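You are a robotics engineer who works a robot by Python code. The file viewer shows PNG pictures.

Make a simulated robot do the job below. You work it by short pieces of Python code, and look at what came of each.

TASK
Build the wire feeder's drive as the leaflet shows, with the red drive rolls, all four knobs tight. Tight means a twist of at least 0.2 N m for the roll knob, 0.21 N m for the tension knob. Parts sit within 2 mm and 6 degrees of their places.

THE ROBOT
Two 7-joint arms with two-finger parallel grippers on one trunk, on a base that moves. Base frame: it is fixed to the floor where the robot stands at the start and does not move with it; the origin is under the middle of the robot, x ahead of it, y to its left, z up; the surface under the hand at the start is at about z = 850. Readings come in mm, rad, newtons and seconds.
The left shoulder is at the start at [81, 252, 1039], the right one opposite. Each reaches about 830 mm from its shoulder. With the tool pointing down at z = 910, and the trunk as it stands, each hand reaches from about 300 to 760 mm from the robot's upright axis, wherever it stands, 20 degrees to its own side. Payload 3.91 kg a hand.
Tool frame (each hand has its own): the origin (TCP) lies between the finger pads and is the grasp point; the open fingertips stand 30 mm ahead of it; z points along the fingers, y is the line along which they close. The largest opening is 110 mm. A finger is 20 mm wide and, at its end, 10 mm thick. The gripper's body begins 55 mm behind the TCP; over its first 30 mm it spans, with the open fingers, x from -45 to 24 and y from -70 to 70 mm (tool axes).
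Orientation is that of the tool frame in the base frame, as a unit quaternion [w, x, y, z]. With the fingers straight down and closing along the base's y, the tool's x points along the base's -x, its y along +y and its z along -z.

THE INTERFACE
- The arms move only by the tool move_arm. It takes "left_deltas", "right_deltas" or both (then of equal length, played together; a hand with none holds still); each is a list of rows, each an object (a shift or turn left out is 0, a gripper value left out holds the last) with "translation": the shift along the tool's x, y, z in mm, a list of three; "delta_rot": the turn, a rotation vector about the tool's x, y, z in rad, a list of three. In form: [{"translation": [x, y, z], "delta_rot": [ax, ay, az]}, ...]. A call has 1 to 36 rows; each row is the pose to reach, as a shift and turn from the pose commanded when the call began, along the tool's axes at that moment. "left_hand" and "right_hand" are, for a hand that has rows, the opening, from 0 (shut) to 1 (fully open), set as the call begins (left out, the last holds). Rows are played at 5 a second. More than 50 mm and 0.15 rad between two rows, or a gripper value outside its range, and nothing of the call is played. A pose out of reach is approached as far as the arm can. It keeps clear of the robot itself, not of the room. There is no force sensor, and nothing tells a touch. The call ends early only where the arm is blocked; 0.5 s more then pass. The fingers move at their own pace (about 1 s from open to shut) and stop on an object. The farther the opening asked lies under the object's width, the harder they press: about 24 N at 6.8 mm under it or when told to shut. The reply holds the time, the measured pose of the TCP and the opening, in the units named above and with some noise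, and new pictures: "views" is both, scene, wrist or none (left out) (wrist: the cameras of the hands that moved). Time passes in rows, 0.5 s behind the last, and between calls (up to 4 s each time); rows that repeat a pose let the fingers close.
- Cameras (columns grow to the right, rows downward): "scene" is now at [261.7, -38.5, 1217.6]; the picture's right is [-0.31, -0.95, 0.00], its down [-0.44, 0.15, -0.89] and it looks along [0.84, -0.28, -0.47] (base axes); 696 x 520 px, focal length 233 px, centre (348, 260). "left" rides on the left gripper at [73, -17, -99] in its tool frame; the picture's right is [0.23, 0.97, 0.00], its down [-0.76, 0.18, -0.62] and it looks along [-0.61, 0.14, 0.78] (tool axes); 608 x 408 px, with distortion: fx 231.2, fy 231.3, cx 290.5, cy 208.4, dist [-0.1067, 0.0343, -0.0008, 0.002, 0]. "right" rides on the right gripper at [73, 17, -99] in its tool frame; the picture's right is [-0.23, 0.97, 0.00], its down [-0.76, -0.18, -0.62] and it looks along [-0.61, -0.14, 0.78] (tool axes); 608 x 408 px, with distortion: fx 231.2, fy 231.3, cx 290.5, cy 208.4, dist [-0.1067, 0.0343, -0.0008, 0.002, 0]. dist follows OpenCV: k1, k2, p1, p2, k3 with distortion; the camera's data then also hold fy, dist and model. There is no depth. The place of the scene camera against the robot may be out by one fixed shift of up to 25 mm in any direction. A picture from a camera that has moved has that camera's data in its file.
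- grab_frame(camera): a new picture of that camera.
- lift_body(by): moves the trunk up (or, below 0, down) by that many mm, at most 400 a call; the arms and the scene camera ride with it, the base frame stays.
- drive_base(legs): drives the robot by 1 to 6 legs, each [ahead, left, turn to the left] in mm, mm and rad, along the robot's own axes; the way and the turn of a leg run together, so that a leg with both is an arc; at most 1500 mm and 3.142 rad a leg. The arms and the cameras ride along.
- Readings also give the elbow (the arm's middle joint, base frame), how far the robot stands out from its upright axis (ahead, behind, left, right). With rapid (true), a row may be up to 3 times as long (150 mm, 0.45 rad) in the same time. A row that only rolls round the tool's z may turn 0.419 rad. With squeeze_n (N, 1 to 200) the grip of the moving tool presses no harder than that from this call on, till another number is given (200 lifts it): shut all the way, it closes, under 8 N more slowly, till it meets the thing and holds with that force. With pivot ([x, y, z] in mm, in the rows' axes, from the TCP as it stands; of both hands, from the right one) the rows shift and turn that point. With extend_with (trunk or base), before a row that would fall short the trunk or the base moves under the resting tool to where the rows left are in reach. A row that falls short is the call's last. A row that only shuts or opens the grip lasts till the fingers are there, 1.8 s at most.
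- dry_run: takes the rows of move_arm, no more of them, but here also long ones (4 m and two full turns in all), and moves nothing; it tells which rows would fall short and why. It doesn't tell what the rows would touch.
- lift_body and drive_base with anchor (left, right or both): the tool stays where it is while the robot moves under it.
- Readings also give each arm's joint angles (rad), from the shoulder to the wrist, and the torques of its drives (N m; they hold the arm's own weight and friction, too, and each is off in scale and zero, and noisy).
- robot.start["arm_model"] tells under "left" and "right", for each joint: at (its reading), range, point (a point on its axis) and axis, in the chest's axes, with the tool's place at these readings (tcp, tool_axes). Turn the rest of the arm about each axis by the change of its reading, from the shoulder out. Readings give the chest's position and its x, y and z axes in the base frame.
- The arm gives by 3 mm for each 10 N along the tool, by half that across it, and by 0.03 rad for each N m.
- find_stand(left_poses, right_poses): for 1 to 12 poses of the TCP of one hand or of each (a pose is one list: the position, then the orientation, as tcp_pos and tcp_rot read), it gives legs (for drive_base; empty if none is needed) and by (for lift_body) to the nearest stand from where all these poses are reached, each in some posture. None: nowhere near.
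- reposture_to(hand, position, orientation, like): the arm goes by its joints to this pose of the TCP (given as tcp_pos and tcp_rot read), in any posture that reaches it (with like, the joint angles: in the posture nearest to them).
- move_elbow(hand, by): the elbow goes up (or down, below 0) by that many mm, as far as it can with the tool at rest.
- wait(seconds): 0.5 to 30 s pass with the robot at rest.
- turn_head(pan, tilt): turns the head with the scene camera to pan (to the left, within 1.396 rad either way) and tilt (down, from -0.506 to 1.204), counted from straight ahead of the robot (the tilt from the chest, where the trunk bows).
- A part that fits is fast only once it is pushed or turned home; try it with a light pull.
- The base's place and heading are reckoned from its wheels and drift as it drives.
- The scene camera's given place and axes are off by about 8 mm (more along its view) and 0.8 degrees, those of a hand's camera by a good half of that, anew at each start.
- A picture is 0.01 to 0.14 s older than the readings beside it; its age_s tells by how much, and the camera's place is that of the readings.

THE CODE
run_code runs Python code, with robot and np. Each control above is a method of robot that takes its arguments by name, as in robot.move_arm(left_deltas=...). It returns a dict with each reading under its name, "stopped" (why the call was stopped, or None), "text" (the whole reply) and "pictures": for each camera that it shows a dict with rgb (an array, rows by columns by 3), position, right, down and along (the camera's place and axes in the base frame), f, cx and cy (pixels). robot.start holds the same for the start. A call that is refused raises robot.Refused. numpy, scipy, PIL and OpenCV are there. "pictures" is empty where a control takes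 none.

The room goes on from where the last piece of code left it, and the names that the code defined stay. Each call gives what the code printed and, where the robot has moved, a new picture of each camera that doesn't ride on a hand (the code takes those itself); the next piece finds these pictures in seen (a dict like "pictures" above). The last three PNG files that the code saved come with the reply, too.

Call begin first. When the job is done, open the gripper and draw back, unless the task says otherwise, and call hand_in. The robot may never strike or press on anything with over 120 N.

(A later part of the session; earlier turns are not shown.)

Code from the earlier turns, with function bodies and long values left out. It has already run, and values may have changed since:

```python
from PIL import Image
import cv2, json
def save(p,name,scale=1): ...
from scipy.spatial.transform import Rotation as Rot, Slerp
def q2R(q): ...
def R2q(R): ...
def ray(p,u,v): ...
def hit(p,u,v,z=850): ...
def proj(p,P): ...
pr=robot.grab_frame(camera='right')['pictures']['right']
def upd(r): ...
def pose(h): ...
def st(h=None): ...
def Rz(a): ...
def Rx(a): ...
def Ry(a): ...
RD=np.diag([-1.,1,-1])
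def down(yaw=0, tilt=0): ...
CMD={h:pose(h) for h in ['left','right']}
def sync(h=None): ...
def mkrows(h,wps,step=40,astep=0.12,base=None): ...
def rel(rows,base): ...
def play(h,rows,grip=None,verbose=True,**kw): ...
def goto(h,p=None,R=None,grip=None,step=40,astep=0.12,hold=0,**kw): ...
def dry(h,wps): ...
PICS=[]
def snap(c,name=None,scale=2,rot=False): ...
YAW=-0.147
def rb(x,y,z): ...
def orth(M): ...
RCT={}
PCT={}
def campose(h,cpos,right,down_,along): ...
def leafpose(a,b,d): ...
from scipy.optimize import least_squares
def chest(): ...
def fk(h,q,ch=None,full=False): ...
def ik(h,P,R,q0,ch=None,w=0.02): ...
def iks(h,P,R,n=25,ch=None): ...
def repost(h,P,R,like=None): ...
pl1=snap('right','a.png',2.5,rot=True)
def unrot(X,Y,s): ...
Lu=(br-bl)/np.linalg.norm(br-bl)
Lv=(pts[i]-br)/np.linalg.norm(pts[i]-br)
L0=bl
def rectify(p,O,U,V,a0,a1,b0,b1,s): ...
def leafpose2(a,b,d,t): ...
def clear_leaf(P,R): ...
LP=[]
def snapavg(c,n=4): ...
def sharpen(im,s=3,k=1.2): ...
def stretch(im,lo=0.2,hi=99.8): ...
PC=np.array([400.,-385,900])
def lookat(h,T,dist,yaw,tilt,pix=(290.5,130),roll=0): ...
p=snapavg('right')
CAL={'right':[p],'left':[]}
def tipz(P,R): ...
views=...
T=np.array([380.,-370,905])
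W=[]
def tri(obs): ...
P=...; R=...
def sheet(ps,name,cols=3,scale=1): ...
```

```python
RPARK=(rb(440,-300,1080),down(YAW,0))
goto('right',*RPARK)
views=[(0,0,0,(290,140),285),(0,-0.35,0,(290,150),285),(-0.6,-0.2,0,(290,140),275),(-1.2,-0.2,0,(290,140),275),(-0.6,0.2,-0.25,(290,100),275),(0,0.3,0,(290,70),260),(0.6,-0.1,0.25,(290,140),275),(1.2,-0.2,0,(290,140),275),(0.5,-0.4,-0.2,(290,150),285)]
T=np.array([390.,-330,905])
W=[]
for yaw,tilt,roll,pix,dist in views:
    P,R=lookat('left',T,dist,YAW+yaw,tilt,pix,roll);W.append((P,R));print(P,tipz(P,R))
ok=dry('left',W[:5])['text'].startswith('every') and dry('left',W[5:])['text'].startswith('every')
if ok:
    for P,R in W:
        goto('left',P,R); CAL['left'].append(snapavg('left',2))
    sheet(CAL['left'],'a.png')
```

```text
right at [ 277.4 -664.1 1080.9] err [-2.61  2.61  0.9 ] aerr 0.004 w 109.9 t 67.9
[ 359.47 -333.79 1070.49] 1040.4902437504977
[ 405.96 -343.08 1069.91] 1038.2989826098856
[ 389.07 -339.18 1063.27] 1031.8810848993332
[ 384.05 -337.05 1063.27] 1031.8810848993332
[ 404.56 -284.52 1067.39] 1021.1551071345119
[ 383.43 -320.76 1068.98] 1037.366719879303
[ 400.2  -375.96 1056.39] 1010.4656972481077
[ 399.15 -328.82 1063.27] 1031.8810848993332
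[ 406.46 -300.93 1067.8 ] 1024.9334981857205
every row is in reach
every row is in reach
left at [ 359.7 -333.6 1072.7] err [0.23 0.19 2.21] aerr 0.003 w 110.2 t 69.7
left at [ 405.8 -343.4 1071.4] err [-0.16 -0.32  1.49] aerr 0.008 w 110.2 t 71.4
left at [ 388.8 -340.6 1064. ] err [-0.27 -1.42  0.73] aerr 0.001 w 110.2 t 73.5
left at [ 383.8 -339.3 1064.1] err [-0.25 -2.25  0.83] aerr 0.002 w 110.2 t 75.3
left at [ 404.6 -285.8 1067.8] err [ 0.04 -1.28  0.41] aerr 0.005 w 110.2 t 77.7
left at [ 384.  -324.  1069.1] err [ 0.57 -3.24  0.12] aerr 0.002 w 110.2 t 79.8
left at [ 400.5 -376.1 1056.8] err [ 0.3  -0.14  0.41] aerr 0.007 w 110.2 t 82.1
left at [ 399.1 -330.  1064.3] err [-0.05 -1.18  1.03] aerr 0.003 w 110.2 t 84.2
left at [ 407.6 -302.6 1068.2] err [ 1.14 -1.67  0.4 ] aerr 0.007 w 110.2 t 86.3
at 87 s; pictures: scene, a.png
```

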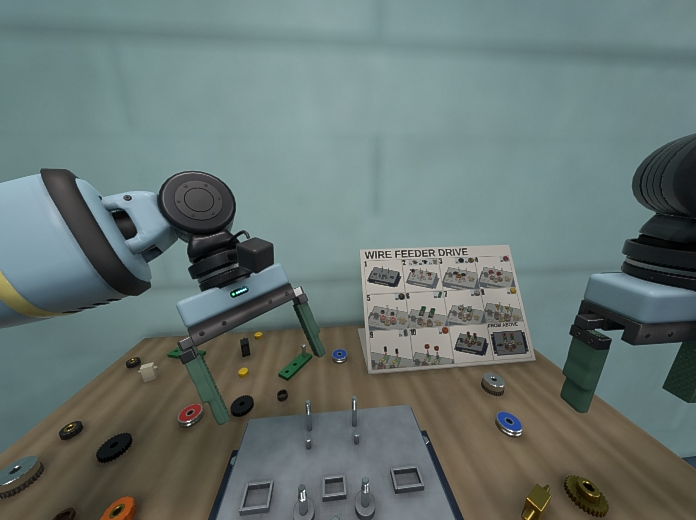

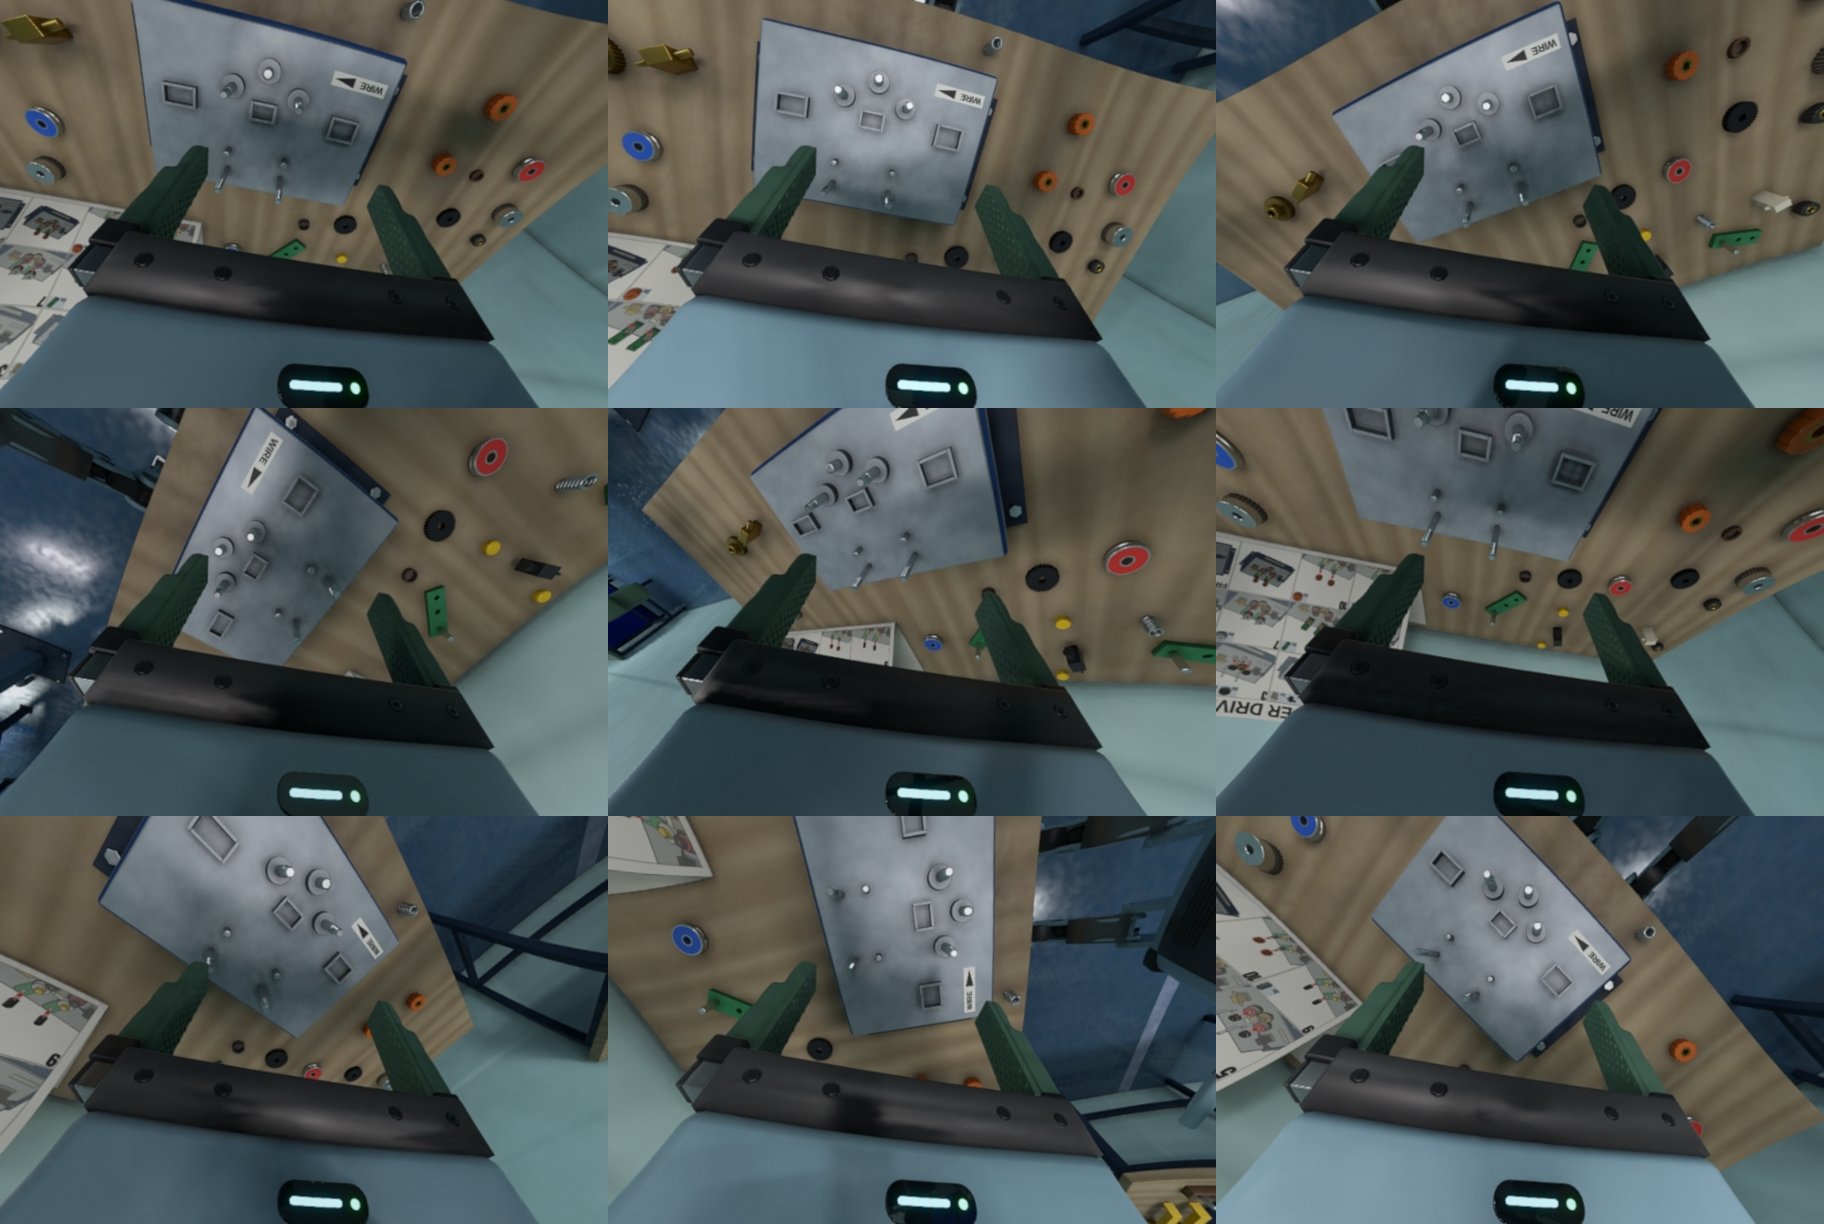

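```python
MPOLY={'right':[(80,408),(124,335),(122,331),(138,280),(155,272),(184,215),(208,186),(218,186),(228,207),(206,275),(420,243),(383,180),(383,150),(398,148),(416,168),(430,170),(478,228),(486,228),(503,250),(496,266),(512,294),(525,308),(608,400),(608,408)],
'left':[(0,385),(82,297),(68,268),(92,232),(105,218),(120,218),(160,167),(192,145),(209,146),(209,180),(175,240),(390,274),(366,206),(378,184),(392,186),(402,212),(414,214),(450,278),(459,280),(495,340),(540,408),(0,408)]}
GM={}
for c in MPOLY:
    m=np.zeros((408,608),np.uint8);cv2.fillPoly(m,[np.array(MPOLY[c])],1);GM[c]=cv2.dilate(m,np.ones((5,5),np.uint8))
# camera correction: small shift (camera axes) and turn applied to the reported camera pose
COR={'left':np.zeros(6),'right':np.zeros(6)}
def cor(p,x=None):
    if p['cam']=='scene': return p
    x=COR[p['cam']] if x is None else x
    Rw=orth(np.array([p['right'],p['down'],p['along']]).T)
    q=dict(p);q['position']=np.array(p['position'])+Rw@x[:3]
    R2=Rw@Rot.from_rotvec(x[3:6]).as_matrix();q['right'],q['down'],q['along']=R2.T
    return q
EX,EY,EZ=np.eye(3)
def patch(q,C,half,s=4,U=EX,V=EY,hv=None,interp=cv2.INTER_CUBIC):
    hv=half if hv is None else hv
    A,B=np.meshgrid(np.arange(-half*s,half*s+1)/s,np.arange(-hv*s,hv*s+1)/s)
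    Pw=np.array(C)+A.reshape(-1,1)*U+B.reshape(-1,1)*V
    uv=proj(q,Pw).astype(np.float32)
    mx,my=uv[:,0].reshape(A.shape),uv[:,1].reshape(A.shape)
    im=cv2.remap(np.asarray(q['rgb']),mx,my,interp)
    dirs=Pw-q['position'];cs=(dirs@q['along'])/np.linalg.norm(dirs,axis=1)
    H,Wd=q['rgb'].shape[:2]
    ok=(mx>1)&(mx<Wd-2)&(my>1)&(my<H-2)&(cs.reshape(A.shape)>0.45)
    if q.get('cam') in GM: ok&=cv2.remap(GM[q['cam']],mx,my,cv2.INTER_NEAREST)==0
    return im,ok,A,B
R_=CAL['right'];L_=CAL['left']
F0={'red1':tri([(R_[0],511,152),(R_[9],480,98),(L_[3],490,49)]),
'red2':tri([(L_[0],531,170),(L_[1],516,184),(R_[3],545,224)]),
'blue2':tri([(R_[0],114,190),(R_[3],71,101),(L_[1],31,147)]),
'blue1':tri([(R_[0],320,251),(R_[8],484,184),(L_[7],79,124)]),
'arrow':tri([(R_[1],355,49),(R_[3],388,106),(R_[8],238,53),(L_[3],253,67)])}
for k in F0: print(k,F0[k])
ALL=R_+L_
def chan(im,k):
    f=im.astype(np.float32)
    if k.startswith('red'): return f[...,0]-f[...,1]
    if k.startswith('blue'): return f[...,2]-f[...,0]
    return -f.mean(2)
tiles=[]
for k in F0:
    for p in ALL:
        im,ok,A,B=patch(cor(p),F0[k][0],28,1.5);im[~ok]//=3;tiles.append(im)
sheet(tiles,'a.png',cols=20)
```

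```text
red1 (array([ 564.4 , -130.22,  865.31]), [2.28, 1.87, 0.68])
red2 (array([419.02,  58.68, 863.5 ]), [1.69, 2.57, 1.15])
blue2 (array([ 402.72, -655.61,  886.2 ]), [3.24, 1.7, 2.82])
blue1 (array([ 639.88, -428.24,  879.49]), [2.78, 5.13, 3.89])
arrow (array([ 323.63, -281.27,  912.69]), [1.1, 3.12, 5.18, 1.69])
at 87 s; pictures: a.png
```

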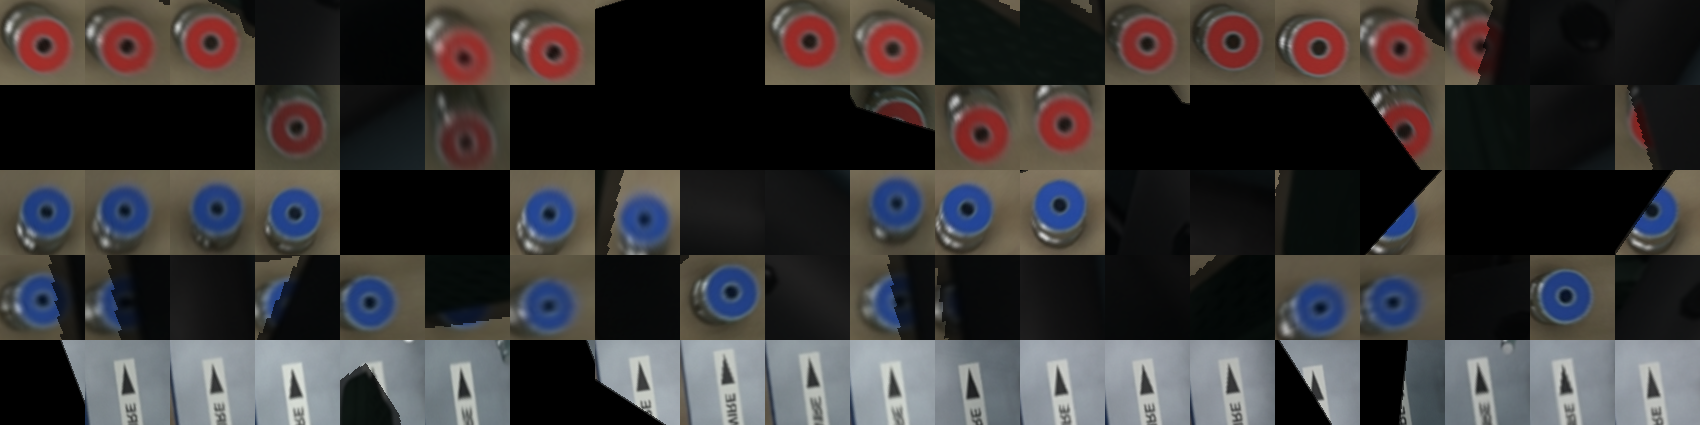

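```python
from scipy import ndimage as ndi
def centroid(q,C,k):
    rad={'r':21,'b':21,'a':13}[k[0]]
    C=np.array(C,float)
    for it in range(3):
        im,ok,A,B=patch(q,C,28,3)
        f=chan(im,k); rr=np.hypot(A,B)
        if k=='arrow':
            a=A*np.cos(YAW)+B*np.sin(YAW);b=-A*np.sin(YAW)+B*np.cos(YAW)
            reg=(np.abs(a)<(11 if it==0 else 8))&(b<(10 if it==0 else 9))&(b>-17)
            if not ok[reg].all(): return None
            lo=np.percentile(f[reg],25);hi=np.percentile(f[reg],97);m=(f>lo+0.5*(hi-lo))&reg
            l,n=ndi.label(m)
            if n==0:return None
            m=l==(np.argmax(np.bincount(l.ravel())[1:])+1)
        else:
            if it>0 and not ok[rr<rad].all(): return None
            hi=np.percentile(f[rr<20],85);lo=np.percentile(f[rr>23],50)
            if hi-lo<25: return None
            m=f>(hi+lo)/2;l,n=ndi.label(m);m=ndi.binary_fill_holes(l==(np.argmax(np.bincount(l.ravel())[1:])+1))
        C=C+[A[m].mean(),B[m].mean(),0]
    return proj(q,C)[0],np.sqrt(m.sum()/9/np.pi)
FP={k:F0[k][0].copy() for k in F0}
def getobs():
    obs=[]
    for k in FP:
        for p in ALL:
            o=centroid(cor(p),FP[k],k)
            if o is not None: obs.append((k,p,o[0],o[1]))
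    return obs
def bundle(obs,FP):
    ks=list(FP)
    def f(x):
        res=[];cache={}
        for k,p,uv,_ in obs:
            if p['id'] not in cache: cache[p['id']]=cor(p,x[:6] if p['cam']=='left' else x[6:12])
            i=ks.index(k);res.append(proj(cache[p['id']],x[12+3*i:15+3*i])[0]-uv)
        return np.concatenate(res)
    x0=np.r_[COR['left'],COR['right'],np.concatenate([FP[k] for k in ks])]
    s=least_squares(f,x0,loss='soft_l1',f_scale=0.3,x_scale='jac')
    COR['left']=s.x[:6];COR['right']=s.x[6:12]
    for i,k in enumerate(ks): FP[k]=s.x[12+3*i:15+3*i]
    r=f(s.x).reshape(-1,2);cov=np.linalg.inv(s.jac.T@s.jac)*np.mean(r**2)
    print('rms',np.sqrt((r**2).mean()),'n',len(r));sd=np.sqrt(np.diag(cov))
    for j,c in enumerate(['left','right']): print(c,COR[c][:3],np.degrees(COR[c][3:]),'sd',sd[6*j:6*j+3],np.degrees(sd[6*j+3:6*j+6]))
    for k in ks: print(k,FP[k])
    return r
for it in range(2):
    obs=getobs();r=bundle(obs,FP)
for (k,p,uv,rad),e in zip(obs,r): print(k,p['cam'],p['id'],uv,round(rad,2),e)
```

```text
rms 0.47122002132179464 n 42
left [-1.71 -1.85 -3.43] [-0.1   0.02 -0.97] sd [1.13 1.21 2.02] [0.22 0.2  0.16]
right [-4.01 -5.21 -6.33] [-0.57 -0.12 -0.64] sd [1.22 1.35 1.8 ] [0.24 0.2  0.16]
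red1 [ 561.27 -124.58  860.28]
red2 [412.45  55.2  864.51]
blue2 [ 407.25 -688.53  866.37]
blue1 [ 656.6  -431.58  863.06]
arrow [ 317.24 -280.8   904.8 ]
rms 0.4737151528403461 n 44
left [-1.67 -1.79 -3.76] [-0.11 -0.   -0.95] sd [1.11 1.19 2.02] [0.22 0.19 0.16]
right [-3.58 -5.4  -6.69] [-0.62 -0.18 -0.63] sd [1.27 1.33 1.8 ] [0.23 0.2  0.16]
red1 [ 561.74 -124.36  859.96]
red2 [412.74  55.54 864.45]
blue2 [ 407.12 -688.88  866.47]
blue1 [ 656.81 -431.74  863.19]
arrow [ 317.25 -280.9   905.41]
red1 right 9 [510.72 153.35] 17.6 [ 0.75 -0.11]
red1 right 10 [472.91 176.91] 17.58 [ 0.57 -0.24]
red1 right 11 [491.46 210.68] 17.61 [ 0.44 -0.04]
red1 right 14 [367.4  196.85] 18.32 [-1.33 -0.88]
red1 right 15 [483.45 112.78] 17.57 [-0.33  0.63]
red1 right 18 [480.47  97.65] 17.69 [-0.11  0.07]
red1 right 19 [459.72 171.33] 17.57 [-0.24  0.21]
red1 left 22 [463.05 171.08] 17.54 [ 0.13 -0.16]
red1 left 23 [490.71  49.05] 17.6 [0.04 0.26]
red1 left 24 [518.75 152.84] 17.64 [-0.06 -0.07]
red2 right 12 [544.39 224.26] 17.16 [-0.03  0.18]
red2 right 14 [466.12 146.75] 17.66 [ 0.07 -0.25]
red2 left 20 [531.13 171.44] 17.51 [-0.54 -0.18]
red2 left 21 [516.91 184.75] 17.45 [0.75 0.07]
blue2 right 9 [112.86 190.88] 18.34 [ 0.13 -0.21]
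blue2 right 10 [133.49 206.6 ] 18.49 [ 0.54 -0.06]
blue2 right 11 [133.13 228.92] 18.41 [ 0.49 -0.24]
blue2 right 12 [ 70.84 100.97] 18.21 [-1.83 -0.24]
blue2 right 15 [114.05 158.28] 18.3 [0.12 1.04]
blue2 right 16 [228.07 249.92] 18.61 [0.13 0.29]
blue2 right 19 [150.04 195.11] 18.46 [0.32 0.06]
blue2 left 20 [ 41.53 123.71] 18.39 [ 0.21 -0.39]
blue2 left 21 [ 29.99 146.3 ] 18.2 [-0.7  -0.07]
blue1 right 13 [152.11 218.15] 18.55 [-0.23  0.  ]
blue1 right 15 [310.15 198.78] 18.86 [-0.2  0.5]
blue1 right 17 [483.42 184.39] 18.53 [-0.32  0.04]
blue1 left 24 [324.55 236.49] 18.82 [0.15 0.02]
blue1 left 25 [234.69 194.27] 18.83 [ 1.07 -0.08]
blue1 left 27 [ 78.76 124.02] 18.47 [0.01 0.11]
arrow right 10 [355.64  49.44] 5.41 [0.81 0.17]
arrow right 11 [352.68  70.5 ] 5.31 [ 0.5  -0.34]
arrow right 12 [388.88 105.02] 5.42 [-0.4   0.06]
arrow right 14 [378.45  57.61] 5.39 [-0.46  0.04]
arrow right 16 [302.58  23.33] 5.46 [ 0.83 -0.25]
arrow right 17 [237.58  54.32] 5.39 [-0.52  0.2 ]
arrow right 18 [295.84  58.84] 5.28 [-0.15 -0.64]
arrow right 19 [342.99  50.81] 5.35 [-0.2   0.39]
arrow left 20 [348.01  81.3 ] 5.57 [-1.46 -0.39]
arrow left 21 [341.28  92.82] 5.46 [ 0.26 -0.22]
arrow left 22 [302.87  56.86] 5.5 [0.07 0.02]
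arrow left 23 [254.09  67.34] 5.51 [-0.18  0.82]
arrow left 26 [362.7  115.75] 5.38 [-0.19  0.33]
arrow left 27 [361.03 164.45] 5.35 [0.45 0.01]
arrow left 28 [365.88 127.93] 5.43 [-0.06  0.17]
at 87 s; pictures: none, as the robot has not moved
```

```python
for c in COR: COR[c]=np.r_[COR[c][:6],np.zeros(5)]
def cor(p,x=None):
    if p['cam']=='scene': return p
    x=COR[p['cam']] if x is None else x
    if 'Rw' not in p: p['Rw']=orth(np.array([p['right'],p['down'],p['along']]).T)
    Rw=p['Rw']
    q=dict(p);q['position']=np.array(p['position'])+Rw@x[:3]
    R2=Rw@Rot.from_rotvec(x[3:6]).as_matrix();q['right'],q['down'],q['along']=R2.T
    q['f']=p['f']+x[6];q['fy']=p['fy']+x[6];q['cx']=p['cx']+x[7];q['cy']=p['cy']+x[8];q['dist']=np.array(p['dist'])+[x[9],x[10],0,0,0]
    return q
def gray(im): 
    g=im.astype(np.float32).mean(2); return g-cv2.GaussianBlur(g,(0,0),10)
def subpk(m):
    j,i=np.unravel_index(np.argmax(m),m.shape)
    if i in(0,m.shape[1]-1) or j in(0,m.shape[0]-1): return None
    z=m[j-1:j+2,i-1:i+2]
    g=np.array([z[1,2]-z[1,0],z[2,1]-z[0,1]])/2
    H=np.array([[z[1,2]+z[1,0]-2*z[1,1],(z[2,2]+z[0,0]-z[0,2]-z[2,0])/4],[0,z[2,1]+z[0,1]-2*z[1,1]]]);H[1,0]=H[0,1]
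    try: d=-np.linalg.solve(H,g)
    except: return None
    if np.abs(d).max()>1.5: return None
    return i+d[0],j+d[1],m[j,i]
def quality(q,C,N):
    d=q['position']-C;L=np.linalg.norm(d);return (d@N)/L/L*231
def matchfeat(C,U,V,half,pics,srch=6,s=2,thr=0.75,minq=0.3):
    N=np.cross(U,V);cand=[]
    for p in pics:
        q=cor(p)
        if abs(quality(q,C,N))<minq: continue
        im,ok,A,B=patch(q,C,half+srch,s,U,V);k=srch*s
        if ok[k-2:-k+2,k-2:-k+2].all(): cand.append((abs(quality(q,C,N)),p,q,gray(im)))
    if len(cand)<3: return []
    cand.sort(key=lambda c:-c[0]);k=srch*s
    T=cand[0][3][k:-k,k:-k];out=[]
    for _,p,q,g in cand:
        pk=subpk(cv2.matchTemplate(g,T,cv2.TM_CCOEFF_NORMED))
        if pk is None or pk[2]<thr: continue
        out.append((p,proj(q,C+U*(pk[0]-k)/s+V*(pk[1]-k)/s)[0],pk[2]))
    return out if len(out)>=3 else []
pl1['cam']='right'
ALL2=ALL+LP+[pl1]
# refit leaflet plane roughly, define features
TF={}
for i,(a,b) in enumerate([(15,180),(117,178),(218,178),(318,178),(15,92),(120,90),(108,100),(209,100),(310,100),(209,10),(108,12),(345,92),(400,40),(335,40),(270,45),(195,88),(155,50),(55,50),(95,88),(205,178),(305,178),(405,178),(160,135),(265,130),(365,130),(60,130),(160,230),(265,228)]):
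    TF['leaf%d'%i]=[L0+Lu*a+Lv*b,Lu,Lv,16]
Uy=Rz(YAW)@EX;Vy=Rz(YAW)@EY
q=cor(R_[0])
for n,(u,v) in dict(sL=(1003,98),sM=(738,166),sR=(505,236)).items(): TF[n]=[hit(q,u/2.5,v/2.5,912),Uy,Vy,22]
TF['text']=[FP['arrow']+Vy*28,Uy,Vy,16]
def allobs():
    obs=[o for o in getobs()]
    for k,(C,U,V,h) in TF.items():
        m=matchfeat(C,U,V,h,ALL2)
        obs+=[(k,p,uv,sc) for p,uv,sc in m]
    return obs
obs=allobs()
from collections import Counter
print(Counter(o[0] for o in obs))
def bundle2(obs,free,pv=0,verbose=True):
    ks=sorted(set(o[0] for o in obs));X0={k:(FP[k] if k in FP else TF[k][0]) for k in ks}
    ids=sorted(set(o[1]['id'] for o in obs));byid={i:[o for o in obs if o[1]['id']==i] for i in ids}
    idx={i:np.array([ks.index(o[0]) for o in byid[i]]) for i in ids};uvs={i:np.array([o[2] for o in byid[i]]) for i in ids}
    nf=len(free);n0=2*nf+3*len(ks)
    def unpack(x):
        c={'left':np.zeros(11),'right':np.zeros(11)};c['left'][free]=x[:nf];c['right'][free]=x[nf:2*nf]
        return c,x[2*nf:n0].reshape(-1,3),(x[n0:].reshape(-1,6) if pv else np.zeros((len(ids),6)))
    def f(x):
        c,X,D=unpack(x);res=[]
        for j,i in enumerate(ids):
            p=byid[i][0][1];cc=c[p['cam']].copy();cc[:6]+=D[j]
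            res.append((proj(cor(p,cc),X[idx[i]])-uvs[i]).ravel())
        if pv: res.append((D/np.array([1,1,1,.002,.002,.002])/pv*0.15).ravel())
        return np.concatenate(res)
    x0=np.r_[COR['left'][free],COR['right'][free],np.concatenate([X0[k] for k in ks]),np.zeros(6*len(ids) if pv else 0)]
    s=least_squares(f,x0,loss='soft_l1',f_scale=0.3,x_scale='jac',max_nfev=30)
    c,X,D=unpack(s.x);r=f(s.x)[:2*len(obs)].reshape(-1,2)
    sd=np.sqrt(np.diag(np.linalg.pinv(s.jac.T@s.jac))*np.mean(r**2))
    print('rms %.3f med %.3f n %d'%(np.sqrt((r**2).mean()),np.median(np.abs(r)),len(r)))
    for j,h in enumerate(['left','right']): print(h,c[h][:3],np.degrees(c[h][3:6]),c[h][6:9],c[h][9:]*100,'sd',sd[j*nf:j*nf+3],np.degrees(sd[j*nf+3:j*nf+6]),sd[j*nf+6:(j+1)*nf])
    Xs={k:X[i] for i,k in enumerate(ks)}
    print({k:Xs[k] for k in ks if not k.startswith('leaf')})
    return c,Xs,dict(zip(ids,D)),r
def accept(c,Xs):
    COR.update(c)
    for k in Xs:
        if k in FP: FP[k]=Xs[k]
        else: TF[k][0]=Xs[k]
c,Xs,D,r=bundle2(obs,list(range(6)));accept(c,Xs)
obs=allobs()
c,Xs,D,r=bundle2(obs,list(range(6)));accept(c,Xs)
c2,Xs2,D2,r2=bundle2(obs,list(range(11)))
c3,Xs3,D3,r3=bundle2(obs,list(range(6)),pv=1)
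```

```text
Counter({'arrow': 15, 'sR': 14, 'text': 12, 'sM': 11, 'red1': 10, 'blue2': 9, 'leaf10': 9, 'leaf6': 7, 'leaf18': 7, 'blue1': 6, 'leaf14': 6, 'leaf17': 6, 'sL': 6, 'leaf1': 5, 'leaf5': 5, 'leaf9': 5, 'leaf15': 5, 'leaf16': 5, 'leaf22': 5, 'red2': 4, 'leaf4': 4, 'leaf7': 4, 'leaf8': 4, 'leaf11': 4, 'leaf19': 4, 'leaf20': 4, 'leaf23': 4, 'leaf25': 4, 'leaf27': 4, 'leaf2': 3, 'leaf3': 3, 'leaf13': 3, 'leaf24': 3, 'leaf26': 3})
rms 0.574 med 0.322 n 203
left [-2.03 -0.22 -5.08] [ 0.04 -0.1  -0.33] [0. 0. 0.] [0. 0.] sd [0.67 0.99 0.73] [0.17 0.11 0.08] []
right [-3.69 -4.23 -9.08] [-0.56 -0.38  0.07] [0. 0. 0.] [0. 0.] sd [0.47 0.76 0.45] [0.11 0.06 0.06] []
{'arrow': array([ 317.74, -279.72,  905.99]), 'blue1': array([ 658.69, -435.25,  861.72]), 'blue2': array([ 403.3 , -688.68,  867.17]), 'red1': array([ 566.76, -123.71,  859.29]), 'red2': array([416.83,  55.63, 867.47]), 'sL': array([ 369.02, -276.97,  911.07]), 'sM': array([ 355.15, -367.6 ,  913.95]), 'sR': array([ 342.58, -457.07,  913.76]), 'text': array([ 322.19, -252.7 ,  906.02])}
rms 0.589 med 0.340 n 224
left [-1.78 -0.5  -4.83] [ 0.01 -0.17 -0.28] [0. 0. 0.] [0. 0.] sd [0.67 0.95 0.7 ] [0.17 0.11 0.07] []
right [-3.51 -4.07 -9.14] [-0.53 -0.43  0.12] [0. 0. 0.] [0. 0.] sd [0.48 0.73 0.42] [0.11 0.07 0.05] []
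{'arrow': array([ 317.85, -279.64,  905.88]), 'blue1': array([ 658.65, -435.6 ,  861.74]), 'blue2': array([ 402.9 , -688.68,  867.19]), 'red1': array([ 566.55, -124.37,  859.78]), 'red2': array([417.18,  55.13, 867.63]), 'sL': array([ 369.87, -275.95,  911.05]), 'sM': array([ 355.02, -367.32,  913.97]), 'sR': array([ 342.24, -456.61,  913.58]), 'text': array([ 322.58, -252.77,  905.39])}
rms 0.561 med 0.300 n 224
left [-1.27 -0.64 -4.83] [-0.15 -0.32 -0.34] [ 0.53 -0.28  0.77] [ 0.2  -0.08] sd [1.15 1.01 2.08] [0.24 0.2  0.08] [1.97 1.36 1.18 0.01 0.  ]
right [ -4.14  -3.79 -11.59] [-0.8  -0.76  0.02] [ 3.29 -2.06  1.63] [-1.07  0.73] sd [0.53 0.83 0.89] [0.19 0.1  0.05] [0.88 0.59 1.01 0.01 0.  ]
{'arrow': array([ 318.02, -279.81,  905.57]), 'blue1': array([ 656.61, -434.88,  862.59]), 'blue2': array([ 403.43, -690.06,  865.23]), 'red1': array([ 565.09, -126.3 ,  859.96]), 'red2': array([416.61,  48.06, 868.95]), 'sL': array([ 369.84, -276.18,  911.68]), 'sM': array([ 355.12, -367.34,  913.87]), 'sR': array([ 342.43, -456.61,  913.06]), 'text': array([ 322.78, -253.15,  905.39])}
rms 0.039 med 0.022 n 224
left [-0.97 -1.37 -3.56] [-0.03 -0.28 -0.44] [0. 0. 0.] [0. 0.] sd [0.14 0.17 0.19] [0.02 0.02 0.02] []
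right [-2.8  -3.56 -7.59] [-0.31 -0.52 -0.13] [0. 0. 0.] [0. 0.] sd [0.13 0.16 0.16] [0.02 0.02 0.02] []
{'arrow': array([ 317.63, -279.49,  904.3 ]), 'blue1': array([ 656.7 , -434.89,  862.51]), 'blue2': array([ 403.77, -691.45,  864.2 ]), 'red1': array([ 561.75, -127.43,  863.12]), 'red2': array([416.65,  55.44, 863.31]), 'sL': array([ 369.64, -276.13,  913.31]), 'sM': array([ 354.77, -367.15,  913.14]), 'sR': array([ 342.4 , -456.5 ,  913.08]), 'text': array([ 322.32, -252.75,  904.31])}
at 87 s; pictures: none, as the robot has not moved
```

```python
accept(c3,Xs3)
for i in D3:
    p=PICS[i];Rw=p['Rw'];d=D3[i]
    dr=Rw@d[3:];dt=Rw@d[:3]
    tcp=p['tcp'][0];dtcp=dt+np.cross(dr,tcp-p['position'])
    # consistency of the camera's data with the tcp reading
    Rt=p['tcp'][1];pc=Rt.T@(p['position']-tcp);rr=Rot.from_matrix(RCT[p['cam']].T@Rt.T@Rw).as_rotvec()
    print(i,p['cam'],sum(o[1]['id']==i for o in obs),'dcam',dt,'drot(deg)',np.degrees(dr),'dtcp',dtcp,'|',pc,np.degrees(rr))
```

```text
2 right 24 dcam [0.97 0.47 0.55] drot(deg) [0.02 0.   0.02] dtcp [0.97 0.53 0.54] | [ 75.09  15.43 -98.58] [ 0.15 -0.1   0.13]
3 right 7 dcam [-0.02 -0.09  0.43] drot(deg) [ 0.01 -0.02  0.01] dtcp [-0.02 -0.08  0.46] | [ 74.34  16.75 -99.15] [0.14 0.01 0.09]
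4 right 6 dcam [-0.26  0.31  1.1 ] drot(deg) [ 0.03 -0.03 -0.03] dtcp [-0.26  0.25  1.16] | [ 74.52  15.84 -97.35] [0.14 0.1  0.09]
5 right 11 dcam [-0.5  -0.45 -0.3 ] drot(deg) [-0.03  0.03 -0.01] dtcp [-0.51 -0.48 -0.36] | [ 74.18  16.2  -99.66] [ 0.1  -0.12  0.11]
6 right 14 dcam [-0.48  0.18 -0.67] drot(deg) [0.05 0.04 0.03] dtcp [-0.48  0.26 -0.78] | [ 72.95  15.86 -99.46] [ 0.12 -0.15  0.03]
7 right 11 dcam [-1.   -0.84  0.25] drot(deg) [ 0.06 -0.03 -0.03] dtcp [-0.99 -0.88  0.29] | [ 73.07  17.92 -97.45] [ 0.08 -0.07  0.05]
8 right 10 dcam [ 0.71 -0.25  0.24] drot(deg) [ 0.01 -0.01 -0.01] dtcp [ 0.72 -0.26  0.25] | [ 75.    18.36 -98.54] [ 0.09 -0.12  0.13]
9 right 4 dcam [-0.78  0.56 -0.22] drot(deg) [ 0.01 -0.02 -0.  ] dtcp [-0.73  0.58 -0.2 ] | [ 71.72  15.13 -98.58] [ 0.12 -0.21  0.14]
10 right 7 dcam [ 0.04  0.61 -0.28] drot(deg) [ 0.03 -0.01  0.03] dtcp [ 0.07  0.71 -0.28] | [ 75.18  16.24 -97.6 ] [0.11 0.01 0.11]
11 right 6 dcam [-0.51  0.59 -0.76] drot(deg) [ 0.14 -0.06  0.04] dtcp [-0.37  0.9  -0.78] | [ 73.16  16.42 -98.5 ] [ 0.19 -0.19 -0.12]
12 right 17 dcam [-0.04 -0.27 -0.2 ] drot(deg) [-0.04  0.04 -0.01] dtcp [-0.11 -0.36 -0.24] | [ 72.36  17.36 -98.19] [ 0.02 -0.03  0.07]
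13 right 7 dcam [-0.37  0.05 -0.2 ] drot(deg) [-0.01 -0.    0.  ] dtcp [-0.36  0.02 -0.21] | [ 73.01  16.82 -99.25] [ 0.21 -0.13  0.16]
14 right 12 dcam [ 0.27 -0.56 -0.28] drot(deg) [-0.14 -0.01 -0.05] dtcp [ 0.32 -0.83 -0.39] | [ 74.95  17.02 -99.02] [0.01 0.04 0.19]
15 right 10 dcam [ 0.32 -1.68  0.29] drot(deg) [-0.1  -0.08  0.03] dtcp [ 0.43 -1.76  0.48] | [ 74.15  19.08 -98.39] [ 0.22 -0.05  0.14]
16 right 4 dcam [0.64 0.79 1.03] drot(deg) [ 0.07 -0.01  0.  ] dtcp [0.66 0.91 0.95] | [ 73.46  15.96 -97.79] [ 0.16 -0.17 -0.05]
17 right 5 dcam [ 0.18 -0.16  0.  ] drot(deg) [ 0.02  0.1  -0.05] dtcp [-0.05 -0.12 -0.01] | [ 74.44  16.81 -98.49] [ 0.11  0.   -0.03]
18 right 4 dcam [-0.07  0.35  0.07] drot(deg) [0.01 0.03 0.  ] dtcp [-0.12  0.37  0.05] | [ 72.27  16.59 -98.99] [ 0.09 -0.06 -0.03]
19 right 7 dcam [ 0.23  0.08 -1.26] drot(deg) [-0.01 -0.05  0.04] dtcp [ 0.35  0.09 -1.21] | [ 74.79  15.73 -99.6 ] [0.08 0.04 0.16]
20 left 10 dcam [-0.19 -0.8  -1.17] drot(deg) [-0.06  0.06 -0.04] dtcp [-0.29 -0.94 -1.25] | [ 74.31 -16.21 -98.85] [-0.09  0.01 -0.06]
21 left 8 dcam [-0.34  0.51  0.73] drot(deg) [-0.01 -0.03 -0.01] dtcp [-0.27  0.49  0.75] | [ 73.01 -17.38 -97.05] [-0.09 -0.06 -0.12]
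22 left 5 dcam [-0.11  0.35  0.28] drot(deg) [0.04 0.   0.  ] dtcp [-0.12  0.42  0.27] | [ 74.18 -17.81 -97.19] [-0.08 -0.02 -0.06]
23 left 5 dcam [0.03 0.1  0.52] drot(deg) [-0.05  0.01  0.01] dtcp [0.02 0.01 0.56] | [ 74.27 -16.82 -97.56] [-0.13 -0.09 -0.03]
24 left 6 dcam [ 0.4  -0.94 -0.69] drot(deg) [-0.02  0.07  0.04] dtcp [ 0.35 -0.92 -0.74] | [ 74.63 -16.12 -99.88] [-0.14 -0.23 -0.05]
25 left 8 dcam [ 0.17  0.27 -0.15] drot(deg) [ 0.05 -0.03 -0.01] dtcp [ 0.2   0.32 -0.1 ] | [ 74.28 -16.62 -98.76] [-0.06 -0.1  -0.18]
26 left 4 dcam [ 0.37  0.17 -0.8 ] drot(deg) [ 0.03  0.03 -0.05] dtcp [ 0.38  0.18 -0.78] | [ 75.13 -16.95 -98.61] [-0.15 -0.27 -0.24]
27 left 2 dcam [-0.21 -0.05  0.75] drot(deg) [-0.   -0.01 -0.03] dtcp [-0.17 -0.06  0.75] | [ 72.81 -17.74 -97.81] [-0.02  0.01 -0.03]
28 left 10 dcam [0.51 0.43 0.7 ] drot(deg) [0.03 0.02 0.07] dtcp [0.46 0.54 0.69] | [ 73.57 -16.02 -97.81] [-0.04 -0.18  0.1 ]
at 87 s; pictures: none, as the robot has not moved
```

```python
for i in range(4):
    p=robot.grab_frame(camera='left')['pictures']['left'];print(p['position'].tolist(),p['along'].tolist(),p['age_s'])
for i in range(5):
    r=goto('left',verbose=False);p=robot.grab_frame(camera='left')['pictures']['left']
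    print(r['left_tcp_pos'],p['position'].tolist(),p['along'].tolist(),r['left_joint angles'],r['chest position'],r['robot x, y, heading'])
print(CMD['left'][0])
P0=CMD['left'][0].copy()
for d in [1,2,4,8,0,30,0]:
    r=goto('left',P0+[0,0,d],verbose=False);p=robot.grab_frame(camera='left')['pictures']['left']
    print(d,np.array(r['left_tcp_pos'])-CMD['left'][0],p['position']-[0,0,d],fk('left',r['left_joint angles'])[0]-CMD['left'][0],r['chest position'],r['robot x, y, heading'])
```

```text
[379.0, -309.0, 1187.9] [0.2398, 0.0686, -0.9684] 0.029
[379.0, -309.0, 1187.9] [0.2398, 0.0686, -0.9684] 0.029
[379.0, -309.0, 1187.9] [0.2398, 0.0686, -0.9684] 0.029
[379.0, -309.0, 1187.9] [0.2398, 0.0686, -0.9684] 0.029
[407.6, -302.5, 1068.0] [379.0, -309.1, 1187.9] [0.2398, 0.0688, -0.9684] [2.496, 0.468, -1.517, 1.403, 2.258, -1.641, 1.588] [-50.5, -312.7, 1058.6] [-111.3, -305.5, -0.147]
[407.6, -302.5, 1068.0] [379.0, -309.1, 1187.9] [0.2399, 0.0689, -0.9683] [2.496, 0.468, -1.517, 1.403, 2.258, -1.641, 1.588] [-50.5, -312.7, 1058.6] [-111.3, -305.5, -0.147]
[407.5, -302.6, 1068.0] [379.0, -309.2, 1187.9] [0.24, 0.0689, -0.9683] [2.496, 0.468, -1.517, 1.403, 2.258, -1.641, 1.588] [-50.5, -312.7, 1058.6] [-111.3, -305.5, -0.147]
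[407.5, -302.6, 1068.0] [379.0, -309.2, 1187.9] [0.2399, 0.0689, -0.9683] [2.496, 0.468, -1.517, 1.403, 2.258, -1.641, 1.588] [-50.5, -312.7, 1058.6] [-111.3, -305.5, -0.147]
[407.5, -302.6, 1068.0] [379.0, -309.2, 1187.9] [0.2399, 0.0689, -0.9683] [2.496, 0.468, -1.517, 1.403, 2.258, -1.641, 1.588] [-50.5, -312.7, 1058.6] [-111.3, -305.5, -0.147]
[ 406.46 -300.93 1067.8 ]
1 [-0.66 -0.77 -0.1 ] [ 377.1 -308.5 1187.9] [-0.57 -1.38  0.84] [-50.5, -312.7, 1058.6] [-111.3, -305.6, -0.147]
2 [ 0.34 -1.17  1.1 ] [ 378.9 -308.6 1187.3] [-0.56 -1.41  0.82] [-50.5, -312.7, 1058.6] [-111.3, -305.5, -0.147]
4 [ 0.94 -1.77 -1.  ] [ 378.3 -308.  1187.9] [ 0.05 -2.05  0.26] [-50.5, -312.7, 1058.6] [-111.3, -305.6, -0.147]
8 [ 1.94 -1.77  0.5 ] [ 379.1 -308.9 1188.1] [ 0.25 -1.6   0.53] [-50.6, -312.7, 1058.6] [-111.3, -305.6, -0.147]
0 [ 0.04 -1.77  0.4 ] [ 377.9 -308.1 1188.2] [-0.23 -3.04  0.49] [-50.4, -312.7, 1058.6] [-111.3, -305.5, -0.147]
30 [-0.96 -0.47 -0.4 ] [ 378.9 -308.4 1188.4] [ 0.46 -1.03  0.18] [-50.2, -312.7, 1060.5] [-111.3, -305.6, -0.147]
0 [ 0.54 -0.47 -1.1 ] [ 380.7 -307.7 1187.2] [ 1.56 -0.91 -1.07] [-49.7, -312.4, 1060.4] [-111.2, -305.5, -0.147]
at 92 s; pictures: scene
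```

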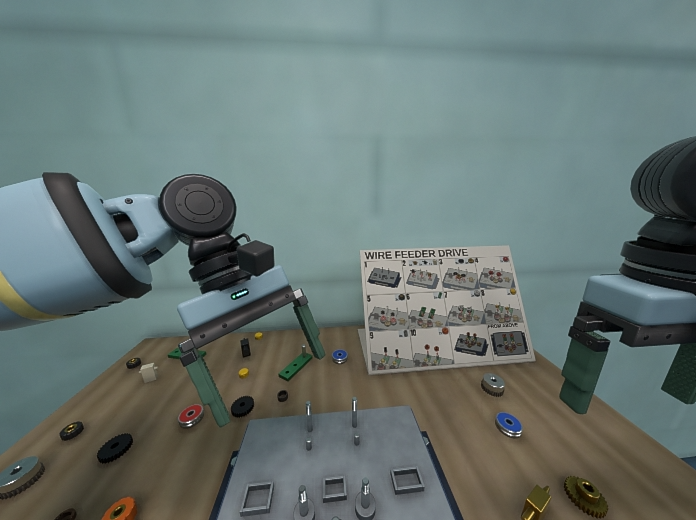

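```python
def corD(p):
    x=COR[p['cam']].copy()
    if p['id'] in D3: x[:6]+=D3[p['id']]
    return cor(p,x)
sL,sM,sR=[TF[k][0] for k in('sL','sM','sR')]
d=sL-sR;PY=np.arctan2(-d[0],d[1]);print(PY,np.linalg.norm(d))
Uy=Rz(PY)@EX;Vy=Rz(PY)@EY
def topview(q,C,hx,hy,s,yaw=None):
    yaw=PY if yaw is None else yaw
    im,ok,A,B=patch(q,C,hy,s,U=-(Rz(yaw)@EY),V=-(Rz(yaw)@EX),hv=hx);return im,ok
def medview(qs,C,hx,hy,s):
    ims=[]
    for q in qs:
        im,ok=topview(q,C,hx,hy,s);f=im.astype(np.float32);f*=120/f[ok].mean();f[~ok]=np.nan;ims.append(f)
    return np.nan_to_num(np.nanmedian(ims,0)).clip(0,255).astype(np.uint8)
from PIL import ImageDraw
def grid(im,C,hx,hy,s,step=10):
    im=Image.fromarray(im);d=ImageDraw.Draw(im)
    for a in range(-int(hy//step)*step,int(hy)+1,step):
        X=(hy-a)*s;d.line([X,0,X,8],fill=(255,255,0));d.text((X+2,8),str(a),fill=(255,255,0))
    for a in range(-int(hx//step)*step,int(hx)+1,step):
        Y=(hx-a)*s;d.line([0,Y,8,Y],fill=(255,255,0));d.text((10,Y-4),str(a),fill=(255,255,0))
    return im
import warnings;warnings.filterwarnings('ignore')
qs=[corD(p) for p in ALL]
C=sM.copy();C[2]=913.2
grid(stretch(medview(qs,C,110,150,5)),C,110,150,5).save('a.png')
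C[2]=904.3
grid(stretch(medview(qs,C,130,160,5)),C,130,160,5).save('b.png')
```

```text
-0.14992881995607996 182.4156528556205
at 92 s; pictures: a.png, b.png
```

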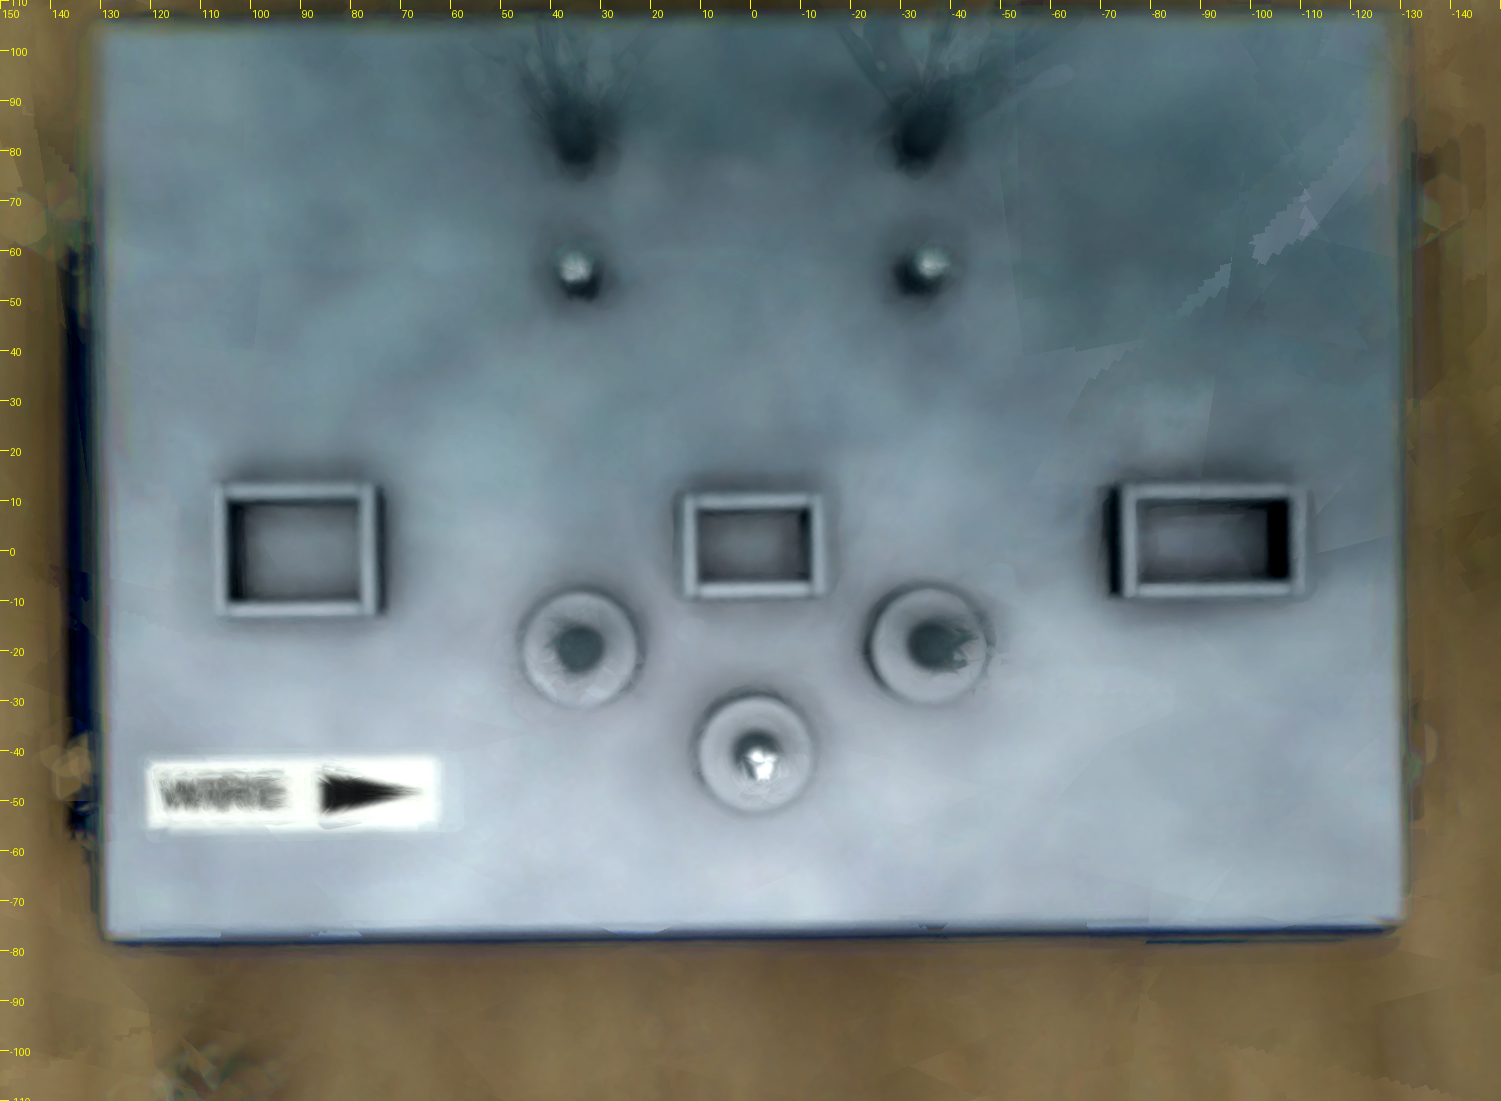

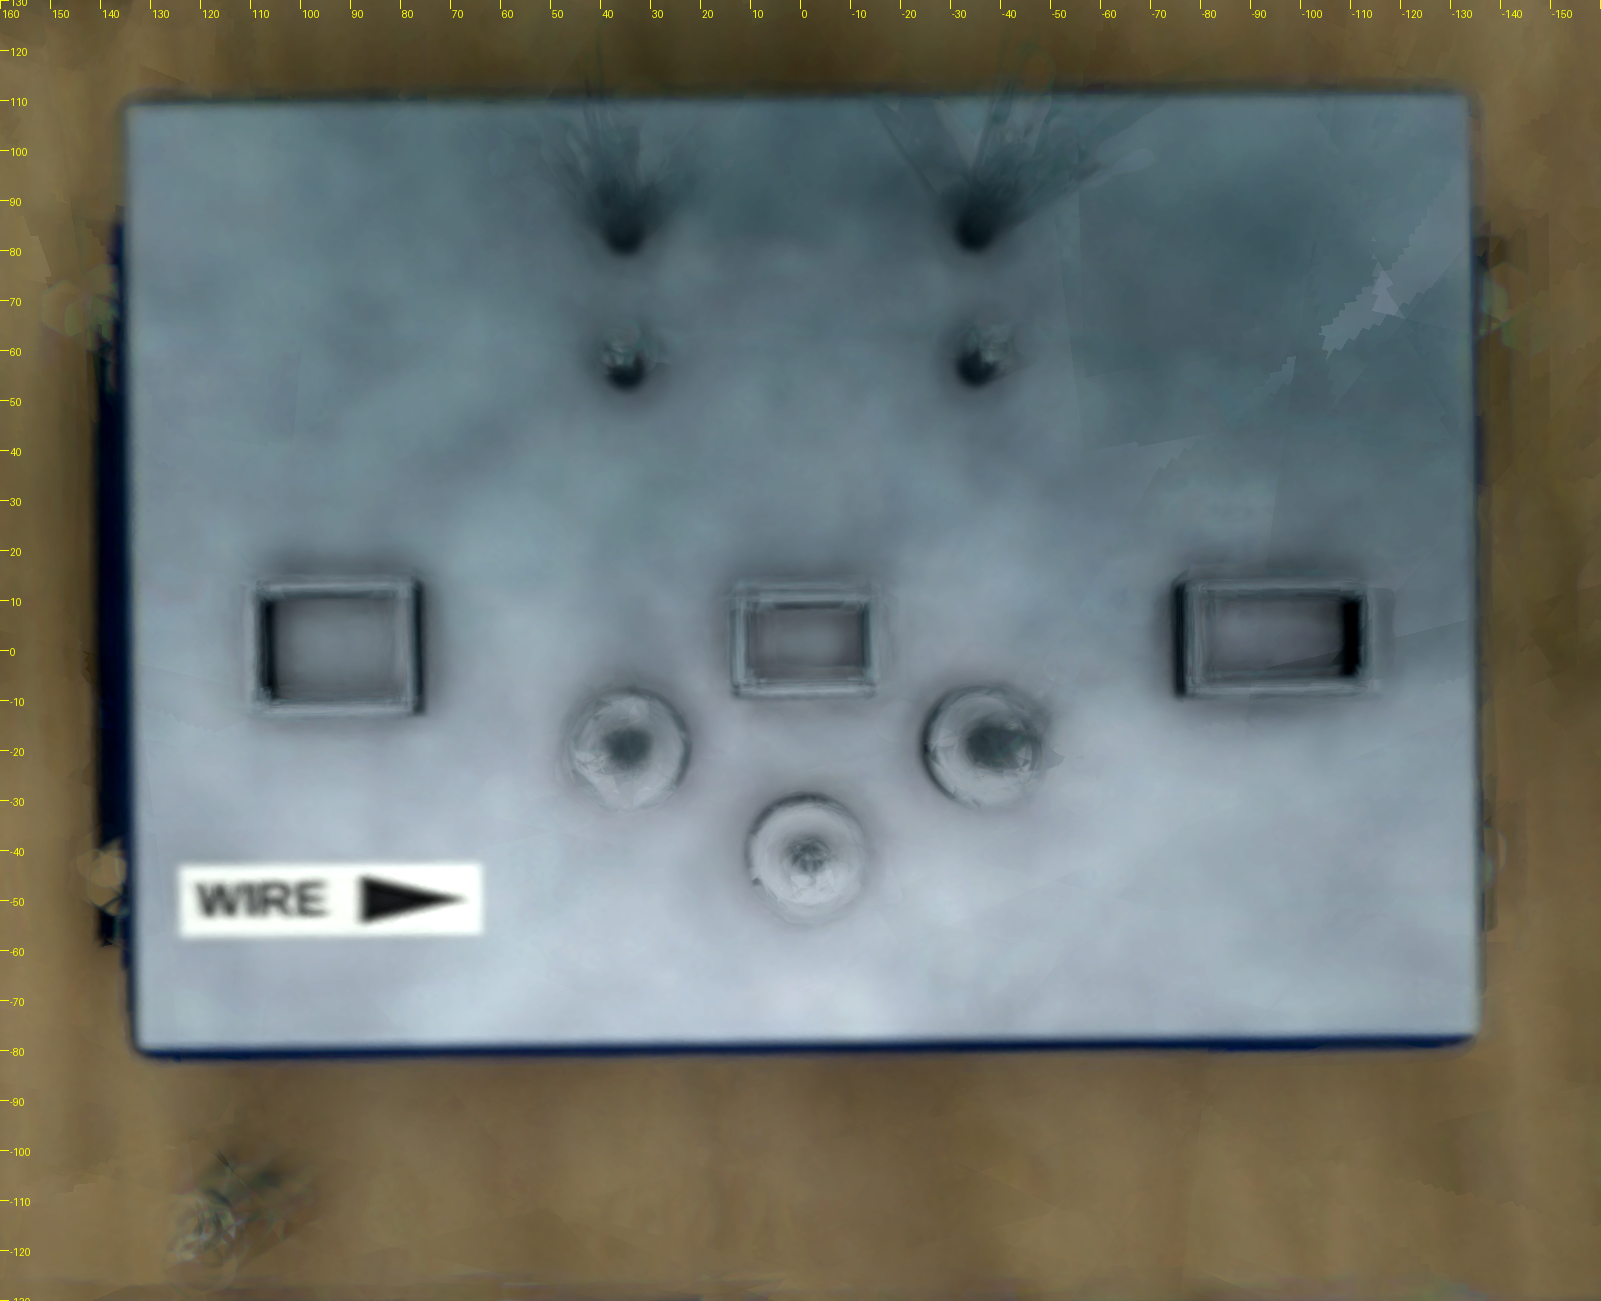

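```python
PO=sM+Uy*1.1+Vy*(-0.7);PO[2]=904.3;PY=PY+0.0088
Uy=Rz(PY)@EX;Vy=Rz(PY)@EY
def pf(a,b,h=0): return PO+Uy*a+Vy*b+EZ*h
def topf(P): d=np.array(P)-PO;return np.array([d@Uy,d@Vy,d[2]])
print(PO,PY)
P,R=down(PY),None
goto('left',pf(-10,0,130),down(PY))
cl=[]
goto('left',pf(-30,0,95),down(PY));cl.append(snapavg('left',3))
goto('left',pf(-70,0,75),down(PY,0.35));cl.append(snapavg('left',3))
save(cl[0],'a.png',2.5);save(cl[1],'b.png',2.5)
```

```text
[ 355.76 -368.    904.3 ] -0.14112881995607995
left at [ 344.6 -368.2 1034.9] err [-1.26 -1.6   0.6 ] aerr 0.004 w 110.2 t 94.0
left at [ 326.9 -364.9  999.5] err [ 0.85 -1.12  0.2 ] aerr 0.002 w 110.2 t 94.8
left at [ 287.2 -358.9  978.2] err [ 0.75 -0.74 -1.1 ] aerr 0.003 w 110.2 t 96.2
at 97 s; pictures: scene, a.png, b.png
```

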